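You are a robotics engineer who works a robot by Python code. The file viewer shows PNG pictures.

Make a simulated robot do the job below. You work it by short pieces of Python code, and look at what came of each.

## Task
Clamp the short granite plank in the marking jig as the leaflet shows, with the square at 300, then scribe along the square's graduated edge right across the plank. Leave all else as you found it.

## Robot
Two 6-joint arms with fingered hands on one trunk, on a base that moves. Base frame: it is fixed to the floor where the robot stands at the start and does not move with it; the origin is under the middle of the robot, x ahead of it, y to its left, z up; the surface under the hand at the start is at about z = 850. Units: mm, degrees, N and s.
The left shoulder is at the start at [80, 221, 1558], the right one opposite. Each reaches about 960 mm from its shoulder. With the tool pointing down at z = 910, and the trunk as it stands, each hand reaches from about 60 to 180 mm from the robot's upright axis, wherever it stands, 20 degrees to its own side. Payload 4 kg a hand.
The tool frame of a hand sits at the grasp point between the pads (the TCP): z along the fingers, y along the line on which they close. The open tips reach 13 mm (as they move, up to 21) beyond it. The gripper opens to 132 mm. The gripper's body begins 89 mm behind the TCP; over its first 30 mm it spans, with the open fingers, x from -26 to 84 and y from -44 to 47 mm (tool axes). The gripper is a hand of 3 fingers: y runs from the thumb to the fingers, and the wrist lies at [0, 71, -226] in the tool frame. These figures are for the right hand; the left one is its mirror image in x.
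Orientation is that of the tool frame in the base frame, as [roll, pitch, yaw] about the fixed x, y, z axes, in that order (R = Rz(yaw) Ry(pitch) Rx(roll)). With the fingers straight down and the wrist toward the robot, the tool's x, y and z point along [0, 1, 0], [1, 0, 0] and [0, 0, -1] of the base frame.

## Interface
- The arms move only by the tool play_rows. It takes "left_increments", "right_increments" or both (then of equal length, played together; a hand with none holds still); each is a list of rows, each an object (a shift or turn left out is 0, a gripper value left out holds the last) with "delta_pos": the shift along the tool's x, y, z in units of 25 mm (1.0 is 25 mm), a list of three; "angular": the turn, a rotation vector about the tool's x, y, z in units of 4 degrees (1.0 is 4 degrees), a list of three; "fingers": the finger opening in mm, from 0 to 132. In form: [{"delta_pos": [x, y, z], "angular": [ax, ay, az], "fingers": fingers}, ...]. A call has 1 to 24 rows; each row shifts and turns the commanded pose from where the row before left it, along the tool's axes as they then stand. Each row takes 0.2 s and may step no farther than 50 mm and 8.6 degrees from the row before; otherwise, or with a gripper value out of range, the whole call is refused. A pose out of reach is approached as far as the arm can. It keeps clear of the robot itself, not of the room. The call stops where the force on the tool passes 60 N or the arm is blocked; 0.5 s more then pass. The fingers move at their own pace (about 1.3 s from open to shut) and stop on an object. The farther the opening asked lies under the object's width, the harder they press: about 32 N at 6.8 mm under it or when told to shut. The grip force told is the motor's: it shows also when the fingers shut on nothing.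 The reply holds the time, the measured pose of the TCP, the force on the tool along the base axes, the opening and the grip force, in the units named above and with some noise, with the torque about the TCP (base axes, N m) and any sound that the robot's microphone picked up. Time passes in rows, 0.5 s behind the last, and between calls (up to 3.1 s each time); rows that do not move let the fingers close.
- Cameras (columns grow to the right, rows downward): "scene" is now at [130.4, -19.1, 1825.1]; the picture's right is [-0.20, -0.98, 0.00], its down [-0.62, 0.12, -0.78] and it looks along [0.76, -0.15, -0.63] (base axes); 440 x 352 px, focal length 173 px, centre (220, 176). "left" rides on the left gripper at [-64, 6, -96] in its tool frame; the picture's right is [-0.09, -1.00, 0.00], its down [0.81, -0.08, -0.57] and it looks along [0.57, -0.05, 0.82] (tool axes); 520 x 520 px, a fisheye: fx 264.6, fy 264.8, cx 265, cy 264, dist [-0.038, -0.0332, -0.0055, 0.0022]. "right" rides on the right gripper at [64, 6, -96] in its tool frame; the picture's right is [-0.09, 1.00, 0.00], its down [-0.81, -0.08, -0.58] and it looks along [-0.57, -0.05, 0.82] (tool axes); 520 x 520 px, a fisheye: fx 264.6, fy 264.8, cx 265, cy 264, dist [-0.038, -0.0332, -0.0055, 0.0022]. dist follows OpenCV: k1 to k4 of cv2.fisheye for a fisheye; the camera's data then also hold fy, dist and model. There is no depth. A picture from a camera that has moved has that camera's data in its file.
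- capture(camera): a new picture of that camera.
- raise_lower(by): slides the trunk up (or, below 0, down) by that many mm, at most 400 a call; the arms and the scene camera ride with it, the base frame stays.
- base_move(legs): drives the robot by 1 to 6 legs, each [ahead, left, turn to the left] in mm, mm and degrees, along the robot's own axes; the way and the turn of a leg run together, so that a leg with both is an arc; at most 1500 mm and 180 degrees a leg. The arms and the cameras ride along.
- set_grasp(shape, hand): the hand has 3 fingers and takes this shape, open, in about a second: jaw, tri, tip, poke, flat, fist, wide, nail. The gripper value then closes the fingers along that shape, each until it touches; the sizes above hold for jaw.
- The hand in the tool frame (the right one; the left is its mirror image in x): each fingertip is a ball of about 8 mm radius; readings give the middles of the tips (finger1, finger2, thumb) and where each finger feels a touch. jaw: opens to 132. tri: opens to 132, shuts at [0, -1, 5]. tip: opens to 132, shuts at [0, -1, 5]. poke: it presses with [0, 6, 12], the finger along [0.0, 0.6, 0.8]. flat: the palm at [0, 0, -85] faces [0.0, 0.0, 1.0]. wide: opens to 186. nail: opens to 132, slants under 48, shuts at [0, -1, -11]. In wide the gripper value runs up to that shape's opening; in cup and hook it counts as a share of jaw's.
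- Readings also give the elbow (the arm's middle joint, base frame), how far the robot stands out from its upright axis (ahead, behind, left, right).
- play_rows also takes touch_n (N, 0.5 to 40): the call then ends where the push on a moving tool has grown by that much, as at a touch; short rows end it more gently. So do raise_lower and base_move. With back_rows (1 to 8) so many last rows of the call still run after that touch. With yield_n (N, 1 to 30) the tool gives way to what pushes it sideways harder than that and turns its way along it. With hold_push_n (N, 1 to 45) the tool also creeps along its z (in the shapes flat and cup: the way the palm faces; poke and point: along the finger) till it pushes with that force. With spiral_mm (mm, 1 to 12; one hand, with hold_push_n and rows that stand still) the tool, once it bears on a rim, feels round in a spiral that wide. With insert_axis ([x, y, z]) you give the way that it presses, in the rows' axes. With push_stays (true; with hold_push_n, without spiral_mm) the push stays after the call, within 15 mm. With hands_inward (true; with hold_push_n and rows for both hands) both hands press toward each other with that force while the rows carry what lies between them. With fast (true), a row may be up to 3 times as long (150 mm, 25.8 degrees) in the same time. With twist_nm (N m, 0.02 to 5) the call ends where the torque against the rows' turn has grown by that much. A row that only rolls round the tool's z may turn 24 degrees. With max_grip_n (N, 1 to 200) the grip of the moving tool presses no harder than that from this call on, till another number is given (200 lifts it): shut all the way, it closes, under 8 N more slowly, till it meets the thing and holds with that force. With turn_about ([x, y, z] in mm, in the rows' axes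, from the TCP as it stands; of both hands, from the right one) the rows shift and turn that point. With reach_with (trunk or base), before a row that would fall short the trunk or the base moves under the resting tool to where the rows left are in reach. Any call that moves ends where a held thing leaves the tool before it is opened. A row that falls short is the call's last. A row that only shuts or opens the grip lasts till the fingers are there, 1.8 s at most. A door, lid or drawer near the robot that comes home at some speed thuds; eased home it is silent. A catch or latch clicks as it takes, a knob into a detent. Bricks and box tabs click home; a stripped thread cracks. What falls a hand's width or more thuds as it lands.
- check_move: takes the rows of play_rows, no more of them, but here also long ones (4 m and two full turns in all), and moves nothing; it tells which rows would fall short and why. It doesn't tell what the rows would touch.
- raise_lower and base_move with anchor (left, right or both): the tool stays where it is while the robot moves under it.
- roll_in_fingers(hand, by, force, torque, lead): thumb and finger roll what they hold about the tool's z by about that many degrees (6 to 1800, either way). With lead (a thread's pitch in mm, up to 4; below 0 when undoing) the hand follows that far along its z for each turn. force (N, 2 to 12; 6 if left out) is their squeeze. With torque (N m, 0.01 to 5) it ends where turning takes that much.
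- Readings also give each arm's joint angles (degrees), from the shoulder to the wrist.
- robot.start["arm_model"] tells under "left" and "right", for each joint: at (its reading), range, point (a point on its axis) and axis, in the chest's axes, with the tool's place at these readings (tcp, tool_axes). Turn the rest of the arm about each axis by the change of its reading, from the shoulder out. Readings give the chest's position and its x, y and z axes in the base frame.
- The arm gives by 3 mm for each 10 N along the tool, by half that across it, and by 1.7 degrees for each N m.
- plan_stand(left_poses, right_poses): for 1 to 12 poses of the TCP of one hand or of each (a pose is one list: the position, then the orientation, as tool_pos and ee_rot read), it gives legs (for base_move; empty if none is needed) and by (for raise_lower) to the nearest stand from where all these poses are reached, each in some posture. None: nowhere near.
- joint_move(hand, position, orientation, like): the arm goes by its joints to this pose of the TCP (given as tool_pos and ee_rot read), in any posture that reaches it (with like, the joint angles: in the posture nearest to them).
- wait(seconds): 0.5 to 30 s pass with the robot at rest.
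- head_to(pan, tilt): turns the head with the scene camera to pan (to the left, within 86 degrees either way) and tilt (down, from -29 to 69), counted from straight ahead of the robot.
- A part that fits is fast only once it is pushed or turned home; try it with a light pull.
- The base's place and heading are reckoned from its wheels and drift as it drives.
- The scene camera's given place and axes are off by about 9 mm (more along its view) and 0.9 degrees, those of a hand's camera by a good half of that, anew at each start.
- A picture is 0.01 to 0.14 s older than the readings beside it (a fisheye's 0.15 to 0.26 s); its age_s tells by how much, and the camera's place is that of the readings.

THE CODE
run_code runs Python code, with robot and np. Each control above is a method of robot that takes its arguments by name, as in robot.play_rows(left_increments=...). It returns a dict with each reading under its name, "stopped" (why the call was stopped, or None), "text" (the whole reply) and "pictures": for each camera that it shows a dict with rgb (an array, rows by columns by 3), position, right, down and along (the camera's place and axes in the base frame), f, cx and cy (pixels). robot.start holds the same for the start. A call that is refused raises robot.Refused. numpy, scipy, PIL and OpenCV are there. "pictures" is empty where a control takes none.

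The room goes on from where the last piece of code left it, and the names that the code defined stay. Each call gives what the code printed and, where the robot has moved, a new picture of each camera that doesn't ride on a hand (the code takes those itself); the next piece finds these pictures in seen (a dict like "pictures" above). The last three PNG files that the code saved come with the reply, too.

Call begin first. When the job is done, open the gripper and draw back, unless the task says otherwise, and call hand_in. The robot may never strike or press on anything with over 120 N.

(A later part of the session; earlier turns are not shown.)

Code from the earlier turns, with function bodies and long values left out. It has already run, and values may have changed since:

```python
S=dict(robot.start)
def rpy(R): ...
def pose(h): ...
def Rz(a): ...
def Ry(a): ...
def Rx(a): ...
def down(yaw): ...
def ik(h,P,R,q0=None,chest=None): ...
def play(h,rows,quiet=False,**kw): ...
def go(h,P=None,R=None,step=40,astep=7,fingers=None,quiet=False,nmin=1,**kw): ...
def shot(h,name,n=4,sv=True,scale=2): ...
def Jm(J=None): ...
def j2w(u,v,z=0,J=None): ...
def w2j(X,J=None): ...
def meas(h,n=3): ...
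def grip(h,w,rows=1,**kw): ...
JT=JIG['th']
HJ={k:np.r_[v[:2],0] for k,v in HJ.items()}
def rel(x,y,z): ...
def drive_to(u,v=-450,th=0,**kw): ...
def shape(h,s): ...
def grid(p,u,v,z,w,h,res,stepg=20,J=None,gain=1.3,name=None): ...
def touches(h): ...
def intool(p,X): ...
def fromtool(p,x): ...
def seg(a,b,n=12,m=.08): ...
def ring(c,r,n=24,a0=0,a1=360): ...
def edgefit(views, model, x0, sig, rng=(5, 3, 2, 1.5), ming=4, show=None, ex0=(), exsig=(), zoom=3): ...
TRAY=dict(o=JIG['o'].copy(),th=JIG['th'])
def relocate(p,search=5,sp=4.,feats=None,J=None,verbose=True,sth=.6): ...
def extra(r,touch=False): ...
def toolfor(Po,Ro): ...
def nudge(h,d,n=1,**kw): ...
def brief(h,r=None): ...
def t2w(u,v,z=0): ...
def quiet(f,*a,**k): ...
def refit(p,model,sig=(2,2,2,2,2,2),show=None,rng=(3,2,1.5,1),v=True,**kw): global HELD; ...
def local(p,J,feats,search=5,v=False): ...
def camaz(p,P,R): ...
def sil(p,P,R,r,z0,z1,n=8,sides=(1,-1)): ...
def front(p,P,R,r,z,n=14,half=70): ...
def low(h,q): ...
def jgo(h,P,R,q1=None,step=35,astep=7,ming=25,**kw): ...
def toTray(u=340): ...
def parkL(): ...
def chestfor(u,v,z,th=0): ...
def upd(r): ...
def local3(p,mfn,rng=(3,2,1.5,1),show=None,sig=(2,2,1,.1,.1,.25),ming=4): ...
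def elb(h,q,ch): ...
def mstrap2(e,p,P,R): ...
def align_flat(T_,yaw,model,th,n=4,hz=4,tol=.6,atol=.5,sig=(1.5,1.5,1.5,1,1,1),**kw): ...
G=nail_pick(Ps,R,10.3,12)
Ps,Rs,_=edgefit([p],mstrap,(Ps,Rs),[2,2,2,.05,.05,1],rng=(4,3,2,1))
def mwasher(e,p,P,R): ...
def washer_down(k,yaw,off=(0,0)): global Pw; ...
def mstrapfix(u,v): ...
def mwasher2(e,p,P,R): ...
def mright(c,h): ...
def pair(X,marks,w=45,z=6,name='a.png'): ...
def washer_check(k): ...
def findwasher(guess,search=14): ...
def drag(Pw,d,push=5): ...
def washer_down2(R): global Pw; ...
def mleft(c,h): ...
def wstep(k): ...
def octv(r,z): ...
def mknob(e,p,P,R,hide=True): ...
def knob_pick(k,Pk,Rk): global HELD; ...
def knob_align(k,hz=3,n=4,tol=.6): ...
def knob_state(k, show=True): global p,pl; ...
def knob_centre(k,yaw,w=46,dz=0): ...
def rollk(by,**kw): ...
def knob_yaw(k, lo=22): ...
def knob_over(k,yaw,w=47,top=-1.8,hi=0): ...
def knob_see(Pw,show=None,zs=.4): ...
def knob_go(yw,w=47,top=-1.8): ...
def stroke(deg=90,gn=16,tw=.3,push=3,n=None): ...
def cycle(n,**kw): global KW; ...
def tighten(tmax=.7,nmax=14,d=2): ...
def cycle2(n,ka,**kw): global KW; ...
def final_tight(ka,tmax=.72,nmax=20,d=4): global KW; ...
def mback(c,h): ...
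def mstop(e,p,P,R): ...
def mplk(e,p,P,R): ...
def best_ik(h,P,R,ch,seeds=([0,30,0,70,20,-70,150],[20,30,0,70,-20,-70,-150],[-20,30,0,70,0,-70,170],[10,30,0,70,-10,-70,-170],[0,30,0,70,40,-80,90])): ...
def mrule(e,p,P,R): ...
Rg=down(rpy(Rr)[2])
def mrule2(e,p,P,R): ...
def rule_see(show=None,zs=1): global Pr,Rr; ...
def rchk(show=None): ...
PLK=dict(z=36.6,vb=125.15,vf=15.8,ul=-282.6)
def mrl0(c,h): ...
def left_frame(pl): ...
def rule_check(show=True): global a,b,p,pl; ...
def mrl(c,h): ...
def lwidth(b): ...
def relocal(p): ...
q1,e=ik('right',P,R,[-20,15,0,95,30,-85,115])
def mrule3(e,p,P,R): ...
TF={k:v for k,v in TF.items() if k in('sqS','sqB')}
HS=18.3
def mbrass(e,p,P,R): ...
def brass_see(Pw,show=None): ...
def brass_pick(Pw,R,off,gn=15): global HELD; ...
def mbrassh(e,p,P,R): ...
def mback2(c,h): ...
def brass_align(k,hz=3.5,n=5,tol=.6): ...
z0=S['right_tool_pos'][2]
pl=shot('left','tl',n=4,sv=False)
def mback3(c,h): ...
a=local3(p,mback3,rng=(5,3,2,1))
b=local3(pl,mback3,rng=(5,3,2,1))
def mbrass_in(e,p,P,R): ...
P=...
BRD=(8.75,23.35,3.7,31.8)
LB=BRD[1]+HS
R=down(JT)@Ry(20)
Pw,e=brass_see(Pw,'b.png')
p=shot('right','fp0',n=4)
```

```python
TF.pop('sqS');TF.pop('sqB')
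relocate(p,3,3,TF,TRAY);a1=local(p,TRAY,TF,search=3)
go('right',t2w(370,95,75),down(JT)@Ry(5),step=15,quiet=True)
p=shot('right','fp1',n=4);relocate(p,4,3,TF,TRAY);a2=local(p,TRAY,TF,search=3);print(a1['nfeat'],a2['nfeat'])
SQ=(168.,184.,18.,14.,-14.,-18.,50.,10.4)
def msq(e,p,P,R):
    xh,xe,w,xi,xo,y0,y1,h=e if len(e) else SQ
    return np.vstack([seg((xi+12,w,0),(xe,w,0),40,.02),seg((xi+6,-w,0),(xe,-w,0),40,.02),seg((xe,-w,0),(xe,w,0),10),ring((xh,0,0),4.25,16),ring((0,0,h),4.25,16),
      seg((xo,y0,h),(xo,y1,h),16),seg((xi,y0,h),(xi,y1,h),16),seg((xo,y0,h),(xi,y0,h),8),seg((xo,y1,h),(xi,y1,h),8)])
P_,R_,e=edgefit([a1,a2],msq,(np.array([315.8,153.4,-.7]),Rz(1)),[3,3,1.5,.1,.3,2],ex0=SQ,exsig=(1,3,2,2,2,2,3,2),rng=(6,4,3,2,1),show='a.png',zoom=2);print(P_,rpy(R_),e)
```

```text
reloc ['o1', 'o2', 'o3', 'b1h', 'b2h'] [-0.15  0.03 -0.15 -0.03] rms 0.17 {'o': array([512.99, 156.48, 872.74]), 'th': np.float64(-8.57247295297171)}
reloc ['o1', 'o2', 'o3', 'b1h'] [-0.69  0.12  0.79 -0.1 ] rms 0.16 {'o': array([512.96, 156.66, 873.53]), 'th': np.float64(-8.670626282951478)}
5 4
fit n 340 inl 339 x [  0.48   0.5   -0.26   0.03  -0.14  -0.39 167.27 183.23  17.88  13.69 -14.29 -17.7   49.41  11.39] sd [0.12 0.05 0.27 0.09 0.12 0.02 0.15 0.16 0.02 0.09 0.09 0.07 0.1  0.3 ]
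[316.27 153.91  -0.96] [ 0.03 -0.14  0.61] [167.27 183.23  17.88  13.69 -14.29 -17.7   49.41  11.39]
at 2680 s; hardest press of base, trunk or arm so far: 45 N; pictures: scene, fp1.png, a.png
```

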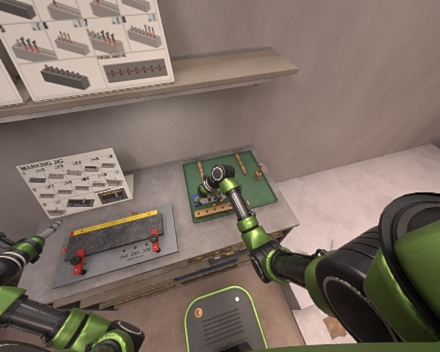

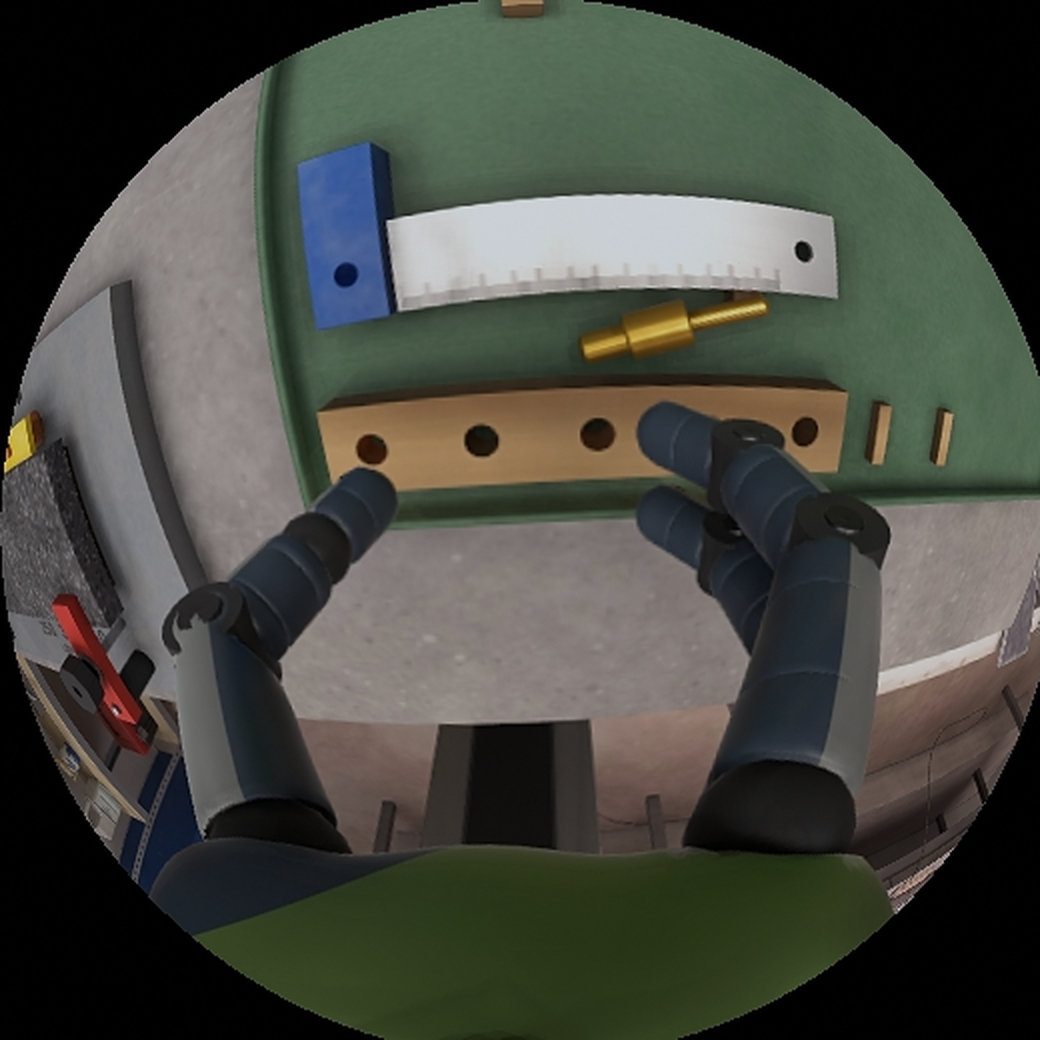

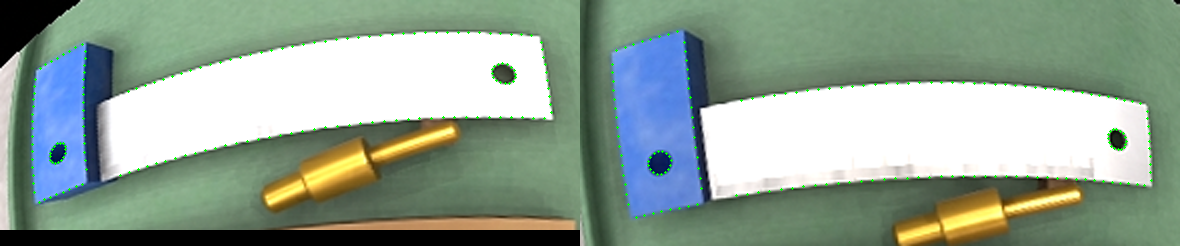

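```python
SQ=(167.6,183.6,17.9,13.8,-14.3,-17.8,49.5,11.2);SQP=P_.copy();SQA=rpy(R_)[2]
go('right',t2w(370,95,125),down(JT)@Ry(12),step=20,quiet=True)
r=upd(robot.raise_lower(by=float(1400-S['chest position'][2]),anchor='both'));extra(r)
jgo('right',rel(560,-260,1020),down(JT)@Ry(15),quiet=True);drive_to(30,-440)
shape('right','nail');grip('right',44,quiet=True)
G=t2w(*(SQP+Rz(SQA)@[48,0,0]));Rg=down(TRAY['th']+SQA-90);q1,e=ik('right',G+[0,0,80],Rg,[15,30,0,70,15,-65,160]);print(q1,e)
jgo('right',G+[0,0,80],Rg,q1,quiet=True)
p=shot('right','t',n=3);relocate(p,12,10,TF,TRAY,verbose=False);relocate(p,3,3,TF,TRAY)
Ps,Rs,_=edgefit([p],msq,(t2w(*SQP),Jm(TRAY)@Rz(SQA)),[3,3,1,.1,.1,1],rng=(6,4,3,2,1),show='a.png',zoom=2);print(intool(p,Ps))
```

```text
> right hand out of reach, approached as far as the arm can: row 6 (row 6: joint 5 at its end (1 is at the shoulder); short by 9.0 mm and 0.0 degrees)
Traceback (most recent call last):
  File "code229", line 4, in <module>
    jgo('right',rel(560,-260,1020),down(JT)@Ry(15),quiet=True);drive_to(30,-440)
    ~~~^^^^^^^^^^^^^^^^^^^^^^^^^^^^^^^^^^^^^^^^^^^^^^^^^^^^^^^
  File "code69", line 8, in jgo
    return playall(h,jrows(h,q1,step,astep,np.array(P,float),R),**kw)
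  File "code17", line 5, in playall
    if 'out of reach' in r['text']: raise RuntimeError('short')
                                    ^^^^^^^^^^^^^^^^^^^^^^^^^^^
RuntimeError: short
at 2684 s; hardest press of base, trunk or arm so far: 45 N; pictures: scene
```

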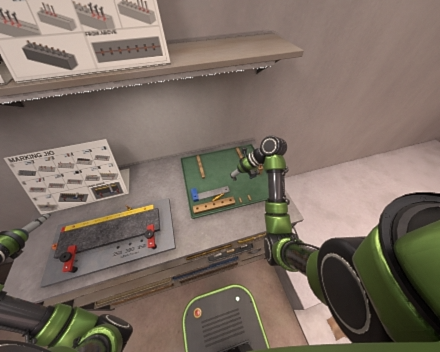

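```python
brief('right')
P,R=rel(560,-300,1000),down(JT-45)@Ry(8);q1,e=ik('right',P,R);print(q1,e);jgo('right',P,R,q1,quiet=True)
drive_to(30,-440)
shape('right','nail');grip('right',44,quiet=True)
G=t2w(*(SQP+Rz(SQA)@[48,0,0]));Rg=down(TRAY['th']+SQA-90);q1,e=ik('right',G+[0,0,80],Rg,[15,30,0,70,15,-65,160]);print(q1,e)
jgo('right',G+[0,0,80],Rg,q1,quiet=True)
p=shot('right','t',n=3);relocate(p,12,10,TF,TRAY,verbose=False);relocate(p,3,3,TF,TRAY)
Ps,Rs,_=edgefit([p],msq,(t2w(*SQP),Jm(TRAY)@Rz(SQA)),[3,3,1,.1,.1,1],rng=(6,4,3,2,1),show='a.png',zoom=2);print(intool(p,Ps))
```

```text
right t 2684.4 pos [539.2, -403.0, 1014.0] rot [-179.7, -15.2, -8.6] F [-0.4, 0.1, -0.1] T [0.02, -0.04, 0.01] w 59.5 gf 0.0 q [14, 16, 0, 112, 48, -115, 97] 
[ 14.93  14.38   0.   112.35  30.88 -97.43 128.56] 3.8285026952023756e-13
base [ 75.7 182.4  -9. ] stop None
[ 12.22  15.48   0.   102.54   8.69 -79.01 168.05] 2.224768432294025e-13
reloc ['o2', 'o3', 'b1h', 'b2h'] [-0.    0.    0.01  0.  ] rms 0.14 {'o': array([512.58, 151.12, 873.01]), 'th': np.float64(-8.611986213017849)}
fit n 166 inl 166 x [-0.24  0.35 -0.22  0.03  0.   -0.07] sd [0.07 0.04 0.13 0.09 0.08 0.02]
[-43.52  -2.37  80.8 ]
at 2696 s; hardest press of base, trunk or arm so far: 45 N; pictures: scene, t.png, a.png
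```

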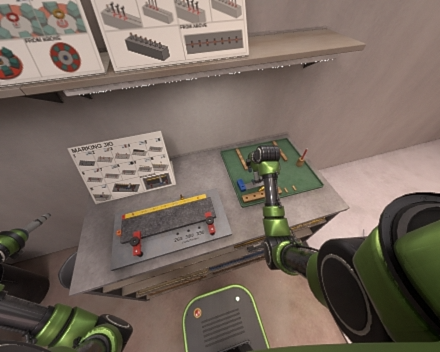

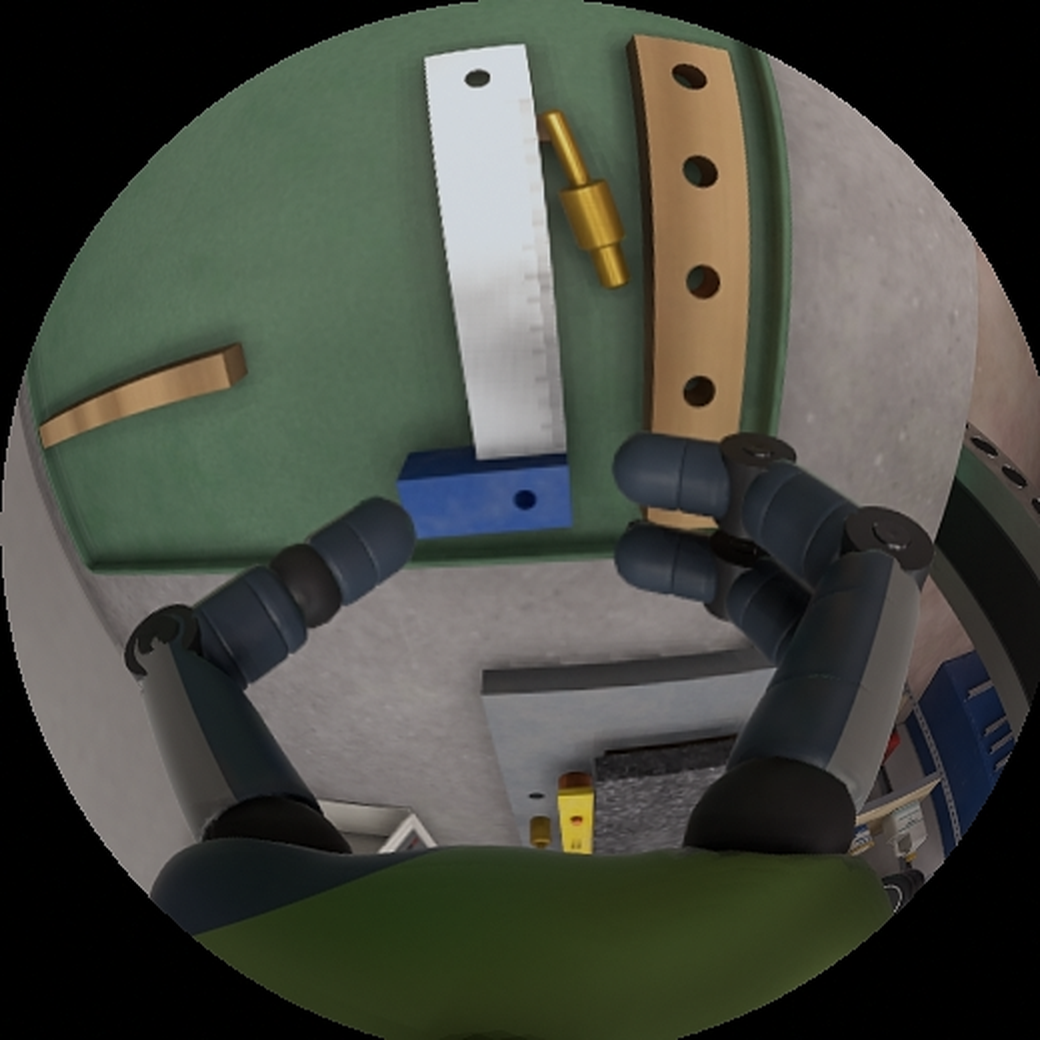

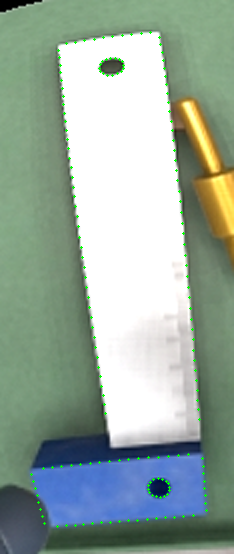

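```python
GX=48.
def msqh(e,p,P,R):
    xh,xe,w,xi,xo,y0,y1,h=SQ
    if p['hand']=='right':
        return np.vstack([seg((GX+26,w,0),(xe,w,0),36,.02),seg((GX+30,-w,0),(xe,-w,0),36,.02),seg((xe,-w,0),(xe,w,0),10),ring((xh,0,0),4.25,16),ring((0,0,h),4.25,16),
          seg((xo,y0+4,h),(xo,y1-6,h),16),seg((xi,y0+8,h),(xi,y1-30,h),8),seg((xo,y0,h),(xi-12,y0,h),5)])
    return msq((),p,P,R)
def sq_see(show=None,zs=1):
    global Ps,Rs
    p=shot('right','t',n=2,sv=False);Ps,Rs,_=quiet(edgefit,[p],msqh,(Ps,Rs),[3,3,zs,.2,.3,.7],rng=(5,3,2,1),show=show,zoom=2);e=intool(p,Ps+Rs@[GX,0,0]);print('  grip point in tool',e,rpy(Rx(180)@p['tool'][1].T@Rs));return e
def sq_down(zt=-7):
    R=Rs@Rx(180)
    go('right',Ps+Rs@[GX,0,22],R,step=10,quiet=True,touch_n=3);assert not S['stopped'];e=sq_see()
    nudge('right',R@(e-[0,-1.5,5]),5,quiet=True,touch_n=3);assert not S['stopped'];e=sq_see()
    nudge('right',R@(e-[0,-1.5,zt]),6,quiet=True,touch_n=3);e=sq_see('a.png')
    if abs(e[2]-zt)>1 or abs(e[1]+1.5)>1.5: nudge('right',R@(e-[0,-1.5,zt]),2,touch_n=3,quiet=True);e=sq_see('a.png')
    brief('right');touches('right');return e
e=sq_down()
grip('right',0,max_grip_n=12);touches('right');e=sq_see('a.png')
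```

```text
grip point in tool [ 1.16  1.36 21.49] [ 0.06  0.01 -0.19]
  grip point in tool [-1.29 -2.32  5.77] [ 0.07 -0.01 -0.17]
  grip point in tool [-0.14 -1.85 -6.76] [ 0.02 -0.   -0.16]
right t 2705.2 pos [609.9, -231.7, 864.9] rot [179.9, -0.1, -97.8] F [-0.9, 0.1, -0.1] T [-0.03, -0.01, -0.02] w 43.5 gf 0.1 q [13, 12, 0, 93, 10, -66, 165] 
right t 2706.8 pos [608.4, -231.3, 866.5] rot [180.0, -0.1, -97.8] F [-0.5, 0.2, 2.6] T [-0.03, -0.03, -0.01] w 27.0 gf 9.0 q [13, 12, 0, 93, 10, -66, 165] 
right_touch [[12.9, 16.6, -4.1], [-10.1, 15.8, -3.5], [-0.9, -19.9, -3.7]]
  grip point in tool [ 0.09 -1.56 -5.82] [-0.09  0.07 -0.34]
at 2708 s; hardest press of base, trunk or arm so far: 45 N; pictures: scene, a.png
```

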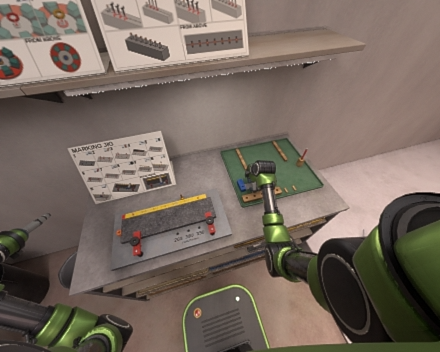

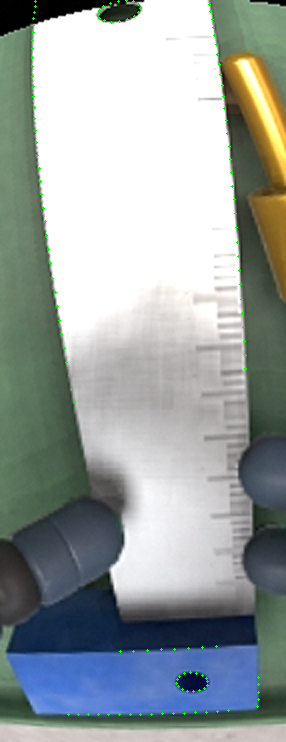

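```python
nudge('right',[0,0,8],4)
HELD=(np.array([-GX,-1.6,-5.6]),Rx(180))
def schk(show=None):
    p=shot('right','t',n=2,sv=False);refit(p,msqh,sig=(1,1,1.5,3,3,1),rng=(6,4,3,2,1),show=show,zoom=2,v=False);print('  grip pt',HELD[0]+HELD[1]@[GX,0,0],'ang',rpy(Rx(180)@HELD[1]),'w',S['right_grip_width'],'gf',S['right_grip_force']);return p
schk();meas('right',10);P,R=pose('right');print('F',R.T@S['right_force'],'T',R.T@S['right_torque']);schk('a.png');touches('right')
```

```text
right t 2710.0 pos [608.0, -231.7, 872.1] rot [179.9, -0.1, -97.7] F [0.9, 0.1, -1.7] T [-0.01, 0.04, 0.01] w 21.9 gf 11.4 q [13, 12, 0, 94, 10, -67, 165] 
  grip pt [-6.46  0.13 -4.75] ang [-1.72 -3.13  0.48] w 21.9 gf 11.5
F [-0.24 -0.2   1.46] T [-0.04  0.01  0.  ]
  grip pt [-6.69  0.09 -4.64] ang [-1.72 -3.18  0.52] w 21.9 gf 11.9
right_touch [[9.9, 18.1, -2.7], None, [3.0, -18.0, -2.0]]
at 2717 s; hardest press of base, trunk or arm so far: 45 N; pictures: scene, a.png
```

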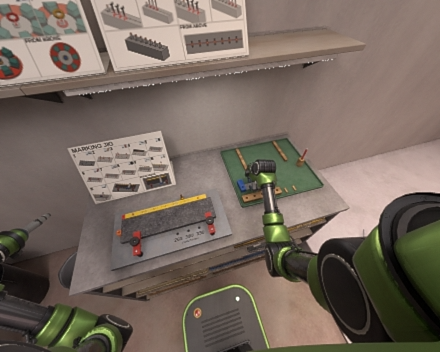

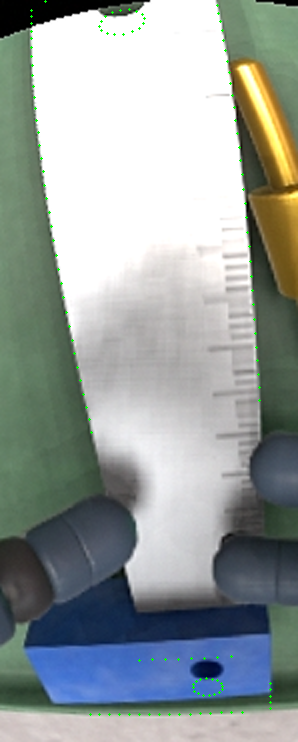

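```python
nudge('right',[0,0,-6],6,touch_n=3);grip('right',44)
nudge('right',[0,0,35],5,quiet=True,touch_n=4)
p=shot('right','t',n=3)
Ps,Rs,_=edgefit([p],msq,(Ps,Rs),[3,3,1,.1,.1,2],rng=(10,6,4,3,2,1),show='a.png',zoom=2);print(w2j(Ps,TRAY),rpy(Jm(TRAY).T@Rs))
```

```text
right t 2718.5 pos [607.8, -232.9, 867.6] rot [180.0, 0.0, -97.7] F [-1.2, 0.6, -0.7] T [0.02, -0.04, -0.03] w 21.7 gf 12.2 q [13, 11, 0, 94, 10, -66, 165] 
right t 2719.8 pos [607.5, -232.9, 867.9] rot [179.9, -0.1, -97.7] F [0.5, 1.0, -0.2] T [0.01, 0.03, 0.02] w 43.8 gf 0.0 q [13, 11, 0, 94, 10, -66, 165] 
fit n 157 inl 152 x [ 0.23 -2.98 -0.25  0.   -0.02  1.01] sd [0.08 0.04 0.11 0.08 0.07 0.02]
[316.07 150.18  -0.97] [-0.04 -0.05  1.48]
at 2723 s; hardest press of base, trunk or arm so far: 45 N; pictures: scene, t.png, a.png
```

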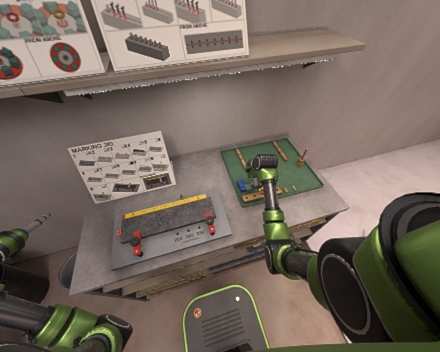

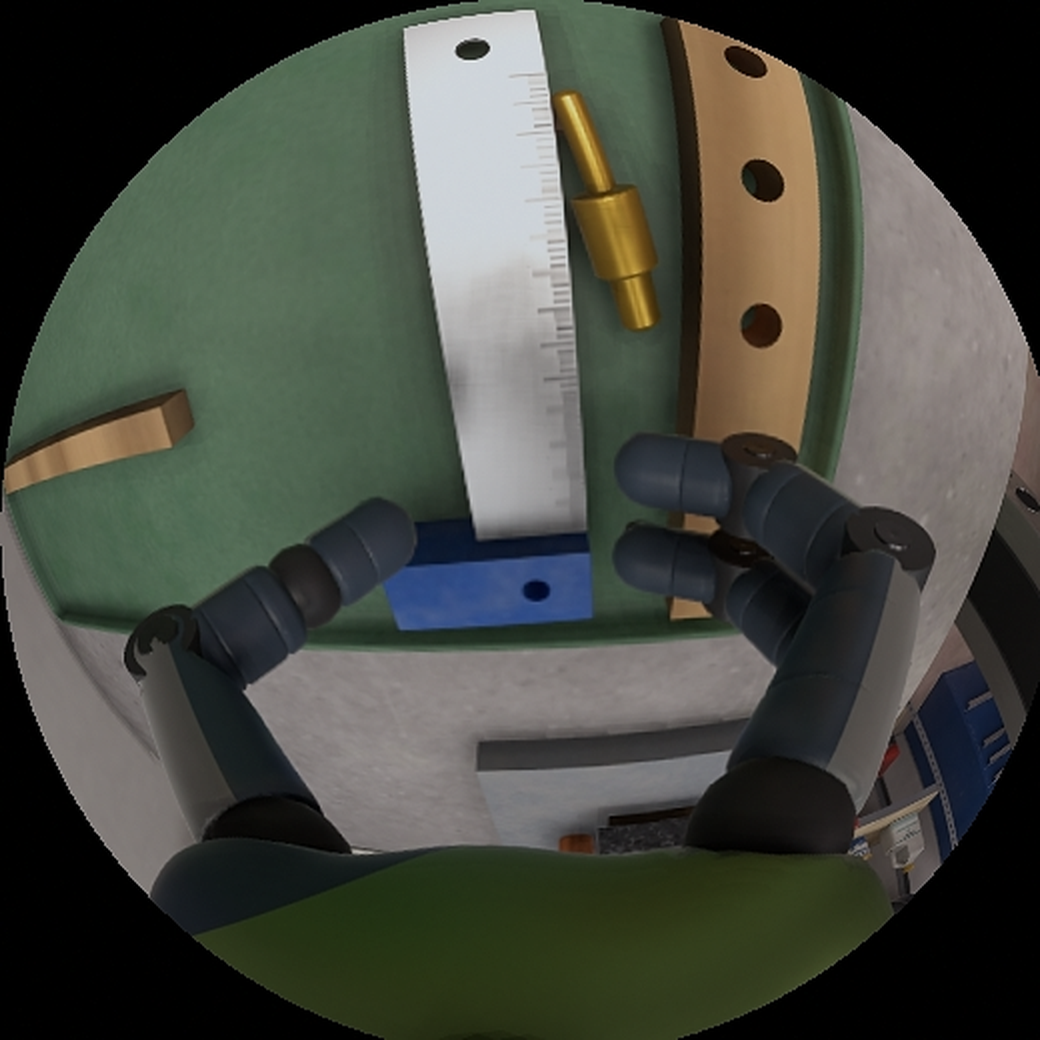

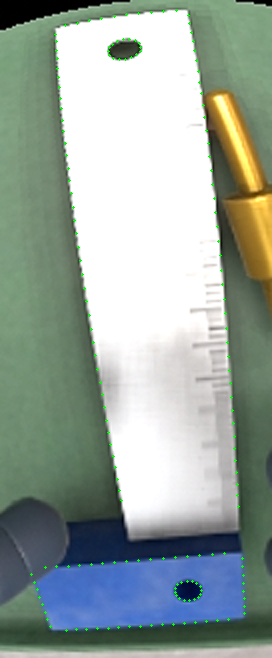

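```python
shape('right','jaw');grip('right',82,quiet=True)
GP=np.array([0,15.85,SQ[7]-4.])
def msqh(e,p,P,R):
    xh,xe,w,xi,xo,y0,y1,h=SQ
    if p['hand']=='right':
        return np.vstack([seg((xi+8,w,0),(xe,w,0),40,.02),seg((xi+22,-w,0),(xe,-w,0),40,.02),seg((xe,-w,0),(xe,w,0),10),ring((xh,0,0),4.25,16),ring((0,0,h),4.25,16),
          seg((xo,y0+6,h),(xo,y1-3,h),16),seg((xi,y0+8,h),(xi,y1-3,h),16),seg((xi,w+1,h-26.5),(xi,y1-3,h-26.5),6),seg((xi,-w+8,0),(xi,w-1,0),8)])
    return msq((),p,P,R)
def sq_see(show=None,zs=1):
    global Ps,Rs
    p=shot('right','t',n=2,sv=False);Ps,Rs,_=quiet(edgefit,[p],msqh,(Ps,Rs),[3,3,zs,.2,.3,.7],rng=(5,3,2,1),show=show,zoom=2);e=intool(p,Ps+Rs@GP);print('  grip point in tool',e,rpy(Rx(180)@p['tool'][1].T@Rs));return e
def sq_down(dx=0.5):
    R=Rs@Rx(180);t=np.array([-dx,0,0])
    go('right',Ps+Rs@(GP+[0,0,36]),R,step=10,astep=3,quiet=True,touch_n=3);assert not S['stopped'];e=sq_see()
    nudge('right',R@(e-t-[0,0,18]),5,quiet=True,touch_n=3);assert not S['stopped'];e=sq_see()
    nudge('right',R@(e-t),6,quiet=True,touch_n=3);assert not S['stopped'];e=sq_see('a.png')
    for i in range(3):
        if abs(e[2])<1.5 and abs(e[1])<1.5 and abs(e[0]+dx)<.7: break
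        nudge('right',R@(e-t),2,touch_n=3,quiet=True);e=sq_see('a.png')
    brief('right');touches('right');return e
e=sq_down()
grip('right',0,max_grip_n=30);touches('right');e=sq_see('a.png')
```

```text
grip point in tool [ 0.15  0.2  35.17] [ 0.17 -0.41  0.21]
  grip point in tool [-0.86  0.14 19.24] [ 0.18 -0.33  0.22]
  grip point in tool [-0.14 -0.12 -1.  ] [ 0.17 -0.23  0.22]
right t 2734.5 pos [630.9, -186.0, 877.4] rot [179.8, 0.2, -97.5] F [0.2, -0.1, 0.4] T [0.01, -0.03, 0.02] w 83.0 gf 0.0 q [7, 13, 0, 94, 6, -67, 171] 
right t 2735.9 pos [631.1, -186.0, 877.0] rot [179.8, 0.2, -97.5] F [0.6, -0.6, -0.6] T [-0.01, 0.03, 0.01] w 61.8 gf 29.9 q [7, 13, 0, 94, 6, -67, 171] 
right_touch [[11.1, 33.9, 5.4], [-11.2, 34.1, 5.0], [0.2, -33.3, 2.7]]
  grip point in tool [-0.12  1.02 -1.8 ] [ 0.66 -0.19  0.24]
at 2737 s; hardest press of base, trunk or arm so far: 45 N; pictures: scene, a.png
```

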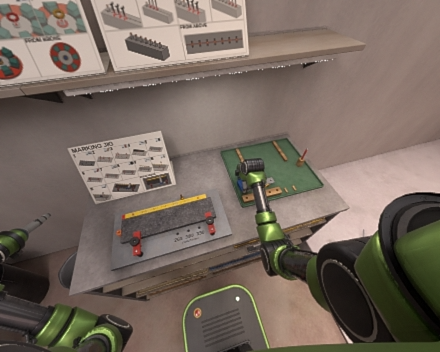

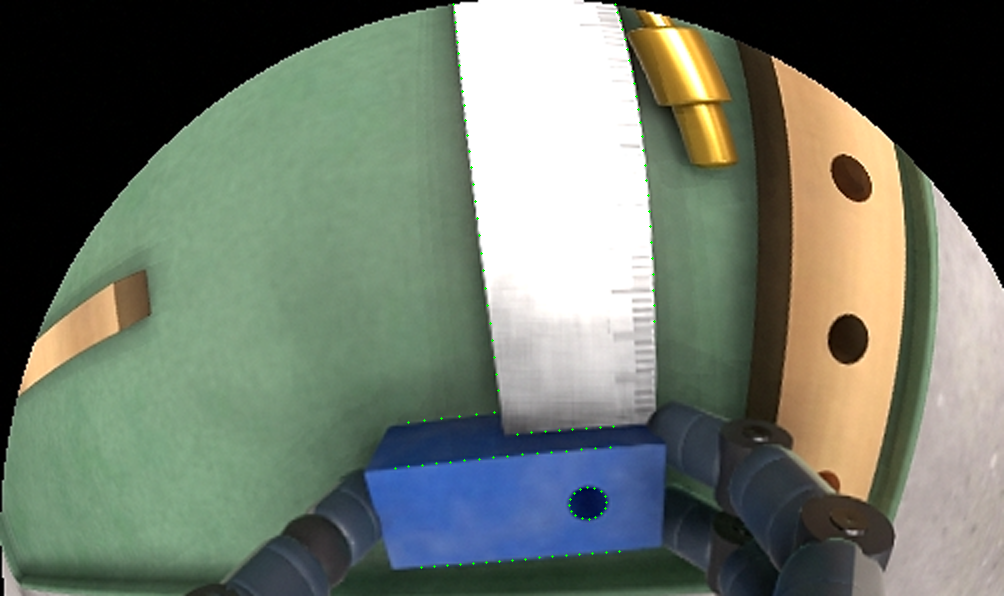

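```python
nudge('right',[0,0,10],5)
HELD=(np.array([-.1,1,-1.8])-Rx(180)@GP,Rx(180))
def schk(show=None):
    p=shot('right','t',n=2,sv=False);refit(p,msqh,sig=(1,1,1.5,2,3,1),rng=(6,4,3,2,1),show=show,zoom=2,v=False);print('  grip pt',HELD[0]+HELD[1]@GP,'ang',rpy(Rx(180)@HELD[1]),'w',S['right_grip_width'],'gf',S['right_grip_force']);return p
schk();meas('right',10);P,R=pose('right');print('F',R.T@S['right_force'],'T',R.T@S['right_torque']);schk();upd(robot.wait(seconds=10));schk('a.png');touches('right')
```

```text
right t 2738.3 pos [630.7, -187.3, 889.5] rot [180.0, 0.3, -97.3] F [0.0, -0.3, -2.3] T [0.05, -0.03, 0.02] w 61.7 gf 29.9 q [7, 13, 0, 95, 6, -69, 171] 
  grip pt [-0.05  1.03 -1.68] ang [0.88 1.24 0.2 ] w 61.7 gf 29.8
F [-0.16  0.21  2.04] T [ 0.02 -0.05  0.  ]
  grip pt [-0.07  1.03 -1.65] ang [0.84 1.24 0.2 ] w 61.7 gf 30.0
  grip pt [-0.06  1.   -1.71] ang [0.84 1.17 0.2 ] w 61.7 gf 30.0
right_touch [[11.2, 34.9, 5.4], [-11.4, 34.6, 4.6], [-0.9, -33.2, 2.9]]
at 2756 s; hardest press of base, trunk or arm so far: 45 N; pictures: scene, a.png
```

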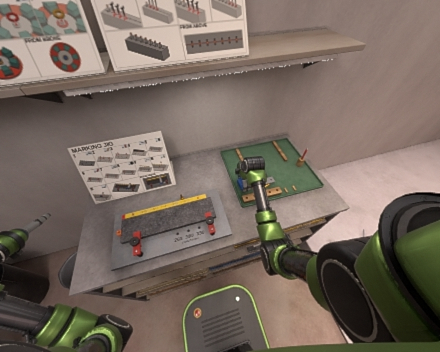

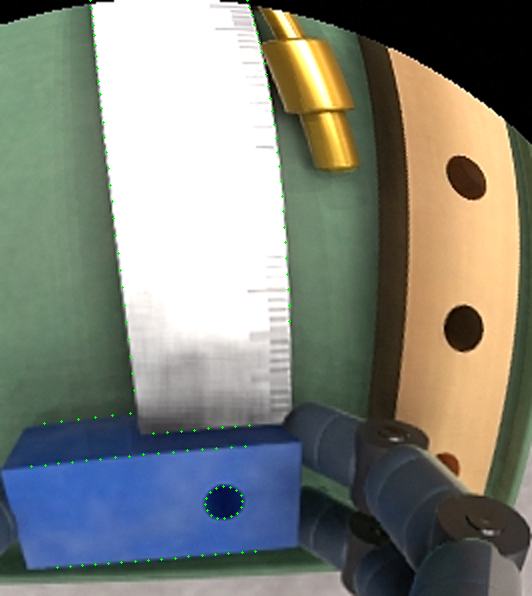

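```python
nudge('right',[0,0,14],4,quiet=True)
relocate(shot('right','t',n=2,sv=False),4,3,TF,TRAY)
Ro=Jm(TRAY)@Rz(14)
go('right',*toolfor(t2w(326,222,24),Ro),step=10,astep=2.5);schk()
Ro=Ro@Ry(3.8)
go('right',*toolfor(t2w(326,222,5),Ro),step=5,astep=1,touch_n=3)
r=nudge('right',[0,0,-10],10,touch_n=3);p=schk();print(w2j(fromtool(p,HELD[0]),TRAY))
grip('right',82,quiet=True);nudge('right',[0,0,45],8,touch_n=4,quiet=True)
grip('right',60,max_grip_n=200,quiet=True)
go('right',t2w(410,130,85),down(JT-45),step=20,astep=6,quiet=True)
p=shot('right','fp2',n=3);relocate(p,5,4,TF,TRAY)
```

```text
reloc ['o2', 'b1h'] [ 0.5  -0.22 -0.13  0.41] rms 0.03 {'o': array([510.64, 150.04, 872.88]), 'th': np.float64(-8.198216138862401)}
right t 2760.9 pos [700.3, -201.5, 901.6] rot [179.3, -1.2, -84.4] F [0.1, -0.2, -2.2] T [0.03, 0.01, -0.02] w 61.3 gf 29.8 q [8, 25, 0, 80, 14, -68, 156] 
  grip pt [-0.16  0.35 -1.44] ang [0.51 0.95 0.2 ] w 61.3 gf 29.9
right t 2763.4 pos [700.1, -204.2, 882.8] rot [179.2, 2.8, -84.5] F [-0.5, -0.4, -2.9] T [0.07, 0.0, 0.0] w 61.3 gf 29.9 q [9, 26, 0, 76, 19, -66, 155] 
right t 2765.7 pos [699.8, -203.9, 877.6] rot [179.4, 2.7, -84.4] F [0.0, -0.8, 0.7] T [0.02, -0.06, -0.02] w 61.3 gf 29.9 q [9, 26, 0, 75, 19, -66, 155] STOP
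   > stopped in row 9 (right hand): the force on the tool changed by as much as was asked; the commanded pose now lies on the row's line, as far along as the tool got
  grip pt [-0.15  0.38 -1.62] ang [0.59 0.11 0.17] w 61.3 gf 29.9
[326.5  221.8   -0.82]
reloc ['o1', 'o2', 'o3', 'b1h'] [-1.52 -0.72  1.01 -0.47] rms 0.13 {'o': array([512.6 , 149.88, 873.89]), 'th': np.float64(-8.669398852362763)}
at 2775 s; hardest press of base, trunk or arm so far: 45 N; pictures: scene, fp2.png
```

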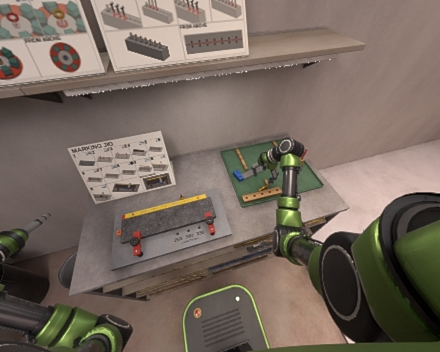

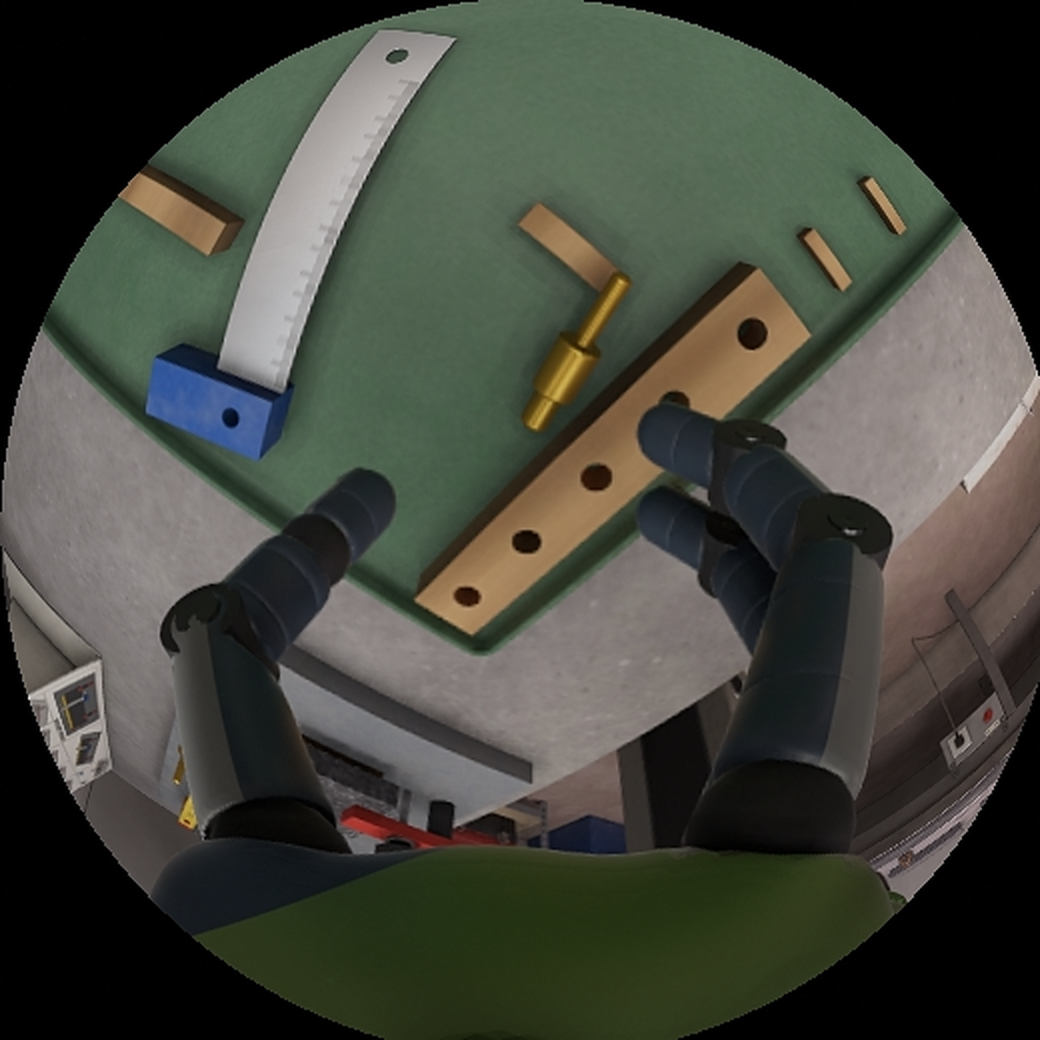

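```python
SQP=np.array([326.5,221.8,-.8]);SQA=14.
a3=local(p,TRAY,TF,search=3)
def mlie(e,p,P,R):
    r,H,rt,hp=BRD
    return np.vstack([sil(p,P,R,r,-1,-H+1,12),sil(p,P,R,5.9,-H-3,-H-HS+3,8),sil(p,P,R,rt,4,hp-4,12),front(p,P,R,r,0,8,60),front(p,P,R,r,-H,8,60)])
def Rlie(hd,el): return Rz(hd)@Ry(90-el)
P_,R_,_=edgefit([a1,a2,a3],mlie,(np.array([433,124,-3.]),Rlie(16,10)),[3,3,3,5,5,.01],rng=(5,3,2,1),show='a.png',zoom=4)
ax=R_[:,2];print(P_,'heading',np.degrees(np.arctan2(ax[1],ax[0])),'elev',np.degrees(np.arcsin(ax[2])),'centre',P_-ax*BRD[1]/2,'shank end',P_-ax*LB,'tip',P_+ax*BRD[3]);PINP,PINA=P_,ax
im=grid(a3,440,150,-3,170,130,.16,10,J=dict(o=np.zeros(3),th=90),name='b.png')
```

```text
fit n 138 inl 67 x [ 0.72  1.36  1.33 -7.17 -2.49 -0.  ] sd [0.24 0.05 0.1  0.13 0.6  0.01]
[434.   125.7   -3.47] heading 23.339018047609983 elev 12.407476106029117 centre [423.53 121.19  -5.98] shank end [396.65 109.59 -12.42] tip [462.52 138.01   3.36]
at 2775 s; hardest press of base, trunk or arm so far: 45 N; pictures: a.png, b.png
```

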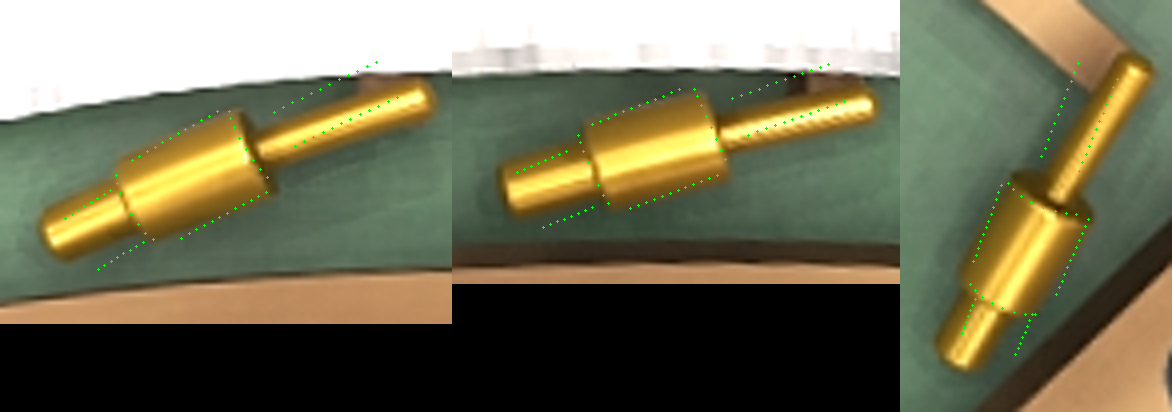

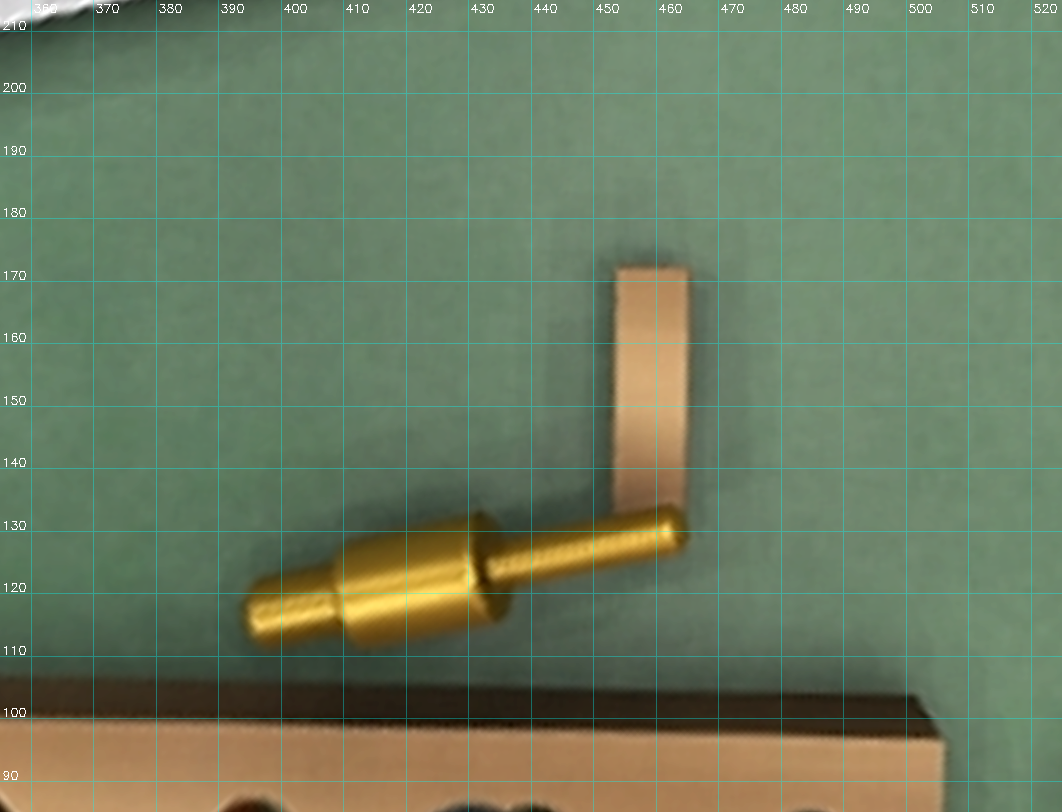

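```python
def chroma(p):
    q=dict(p);im=p['rgb'].astype(float);c=np.clip((im[...,0]-im[...,2])/(im.sum(2)+25)*400,0,255);q['rgb']=np.repeat(c[...,None],3,2).astype(np.uint8);return q
def mlie(e,p,P,R):
    r,H,rt,hp=BRD
    return np.vstack([sil(p,P,R,r,-1,-H+1,12),sil(p,P,R,5.9,-H-3,-H-HS+3,8),sil(p,P,R,rt,4,hp-4,12),seg((-3,0,-LB),(3,0,-LB),3)@np.kron(np.eye(2),Rz(camaz(p,P,R)[0]+90).T),seg((-1,0,hp),(1,0,hp),3)@np.kron(np.eye(2),Rz(camaz(p,P,R)[0]+90).T)])
P_,R_,_=edgefit([chroma(x) for x in (a1,a2,a3)],mlie,(np.array([433,124,-3.]),Rlie(15,10)),[3,3,3,5,5,.01],rng=(4,3,2,1),show='a.png',zoom=4)
def pinrep(P_,R_):
    ax=R_[:,2];print('heading %.1f elev %.1f'%(np.degrees(np.arctan2(ax[1],ax[0])),np.degrees(np.arcsin(ax[2]))),'centre',P_-ax*BRD[1]/2,'shank end',P_-ax*LB,'tip',P_+ax*BRD[3])
pinrep(P_,R_)
seeds=([0,10,0,90,20,-30,100],[0,10,0,90,90,-30,10],[0,10,0,90,-90,30,180],[0,10,0,90,0,30,90],[-10,-10,0,90,60,-20,30])
for zc in (1400,1480):
  for uu,vv in ((0,-560),(0,-640),(-120,-600),(120,-600)):
    print(zc,uu,vv,best_ik('right',j2w(0,-5,24),down(JT)@Ry(75),chestfor(uu,vv,zc),seeds))
```

```text
fit n 193 inl 140 x [-0.16 -0.3   1.59 -0.56 -1.4   0.  ] sd [0.14 0.02 0.1  0.07 0.39 0.01]
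heading 15.6 elev 11.4 centre [423.54 121.03  -4.88] shank end [395.23 113.15 -10.8 ] tip [464.59 132.47   3.72]
1400 0 -560 [[-30, -12, 0, 96, 61, -13, 37]]
1400 0 -640 [[-24, -1, 0, 86, 69, -19, 28]]
1400 -120 -600 [[-6, -11, 0, 96, 78, -36, 17]]
1400 120 -600 [[-42, 4, 0, 80, -4, -6, 104]]
1480 0 -560 [[-30, -8, 0, 79, 122, -14, -26], [-30, -8, 0, 79, -58, 14, 154]]
1480 0 -640 [[-24, 4, 0, 66, 114, -19, -19], [-24, 4, 0, 66, -66, 19, 161]]
1480 -120 -600 [[-6, -7, 0, 78, 97, -36, -7], [-6, -7, 0, 78, -83, 36, 173]]
1480 120 -600 [[-42, 9, 0, 59, 2, 10, 98]]
at 2775 s; hardest press of base, trunk or arm so far: 45 N; pictures: a.png
```

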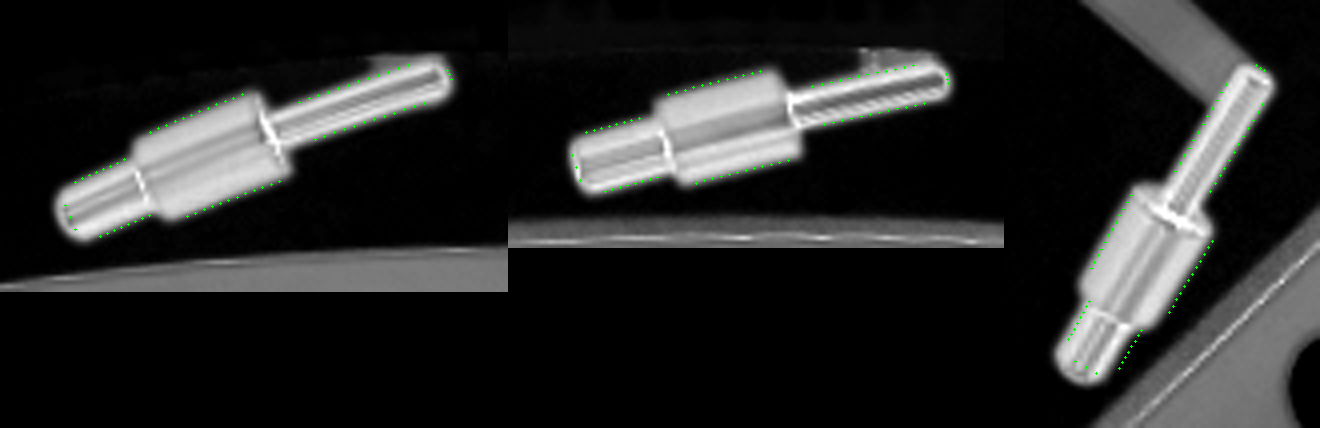

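```python
grip('right',70,quiet=True)
FB=np.array([-12.2,43.3,5.])
Rp=down(TRAY['th']-78)@Ry(32)
def ballto(u,v,z,R=None,**kw):
    R=Rp if R is None else R
    return go('right',t2w(u,v,z)-R@FB,R,**kw)
q1,e=ik('right',t2w(445,112,45)-Rp@FB,Rp);print(q1,e,low('right',q1))
jgo('right',t2w(445,112,45)-Rp@FB,Rp,q1,quiet=True)
ballto(445,112,22,step=6,touch_n=2,quiet=True)
p=shot('right','t',n=3);relocate(p,5,3,TF,TRAY);print(S['right_fingertips']);print([w2j(fromtool(p,x),TRAY) for x in p['tips']])
```

```text
[ 10.66   9.38   0.   100.8   -7.88 -61.37 145.56] 4.085399792024161e-13 903.3534815158678
reloc ['o2'] [-0.26  1.56 -0.9  -0.06] rms 0.00 {'o': array([512.8 , 151.53, 872.99]), 'th': np.float64(-8.727200074440447)}
[[11.2, 42.0, 5.2], [-11.8, 42.5, 5.2], [-0.1, -43.7, 4.3]]
[array([465.73, 117.92,  35.56]), array([446.73, 113.29,  23.44]), array([437.73, 199.54,  30.37])]
at 2781 s; hardest press of base, trunk or arm so far: 45 N; pictures: scene, t.png
```

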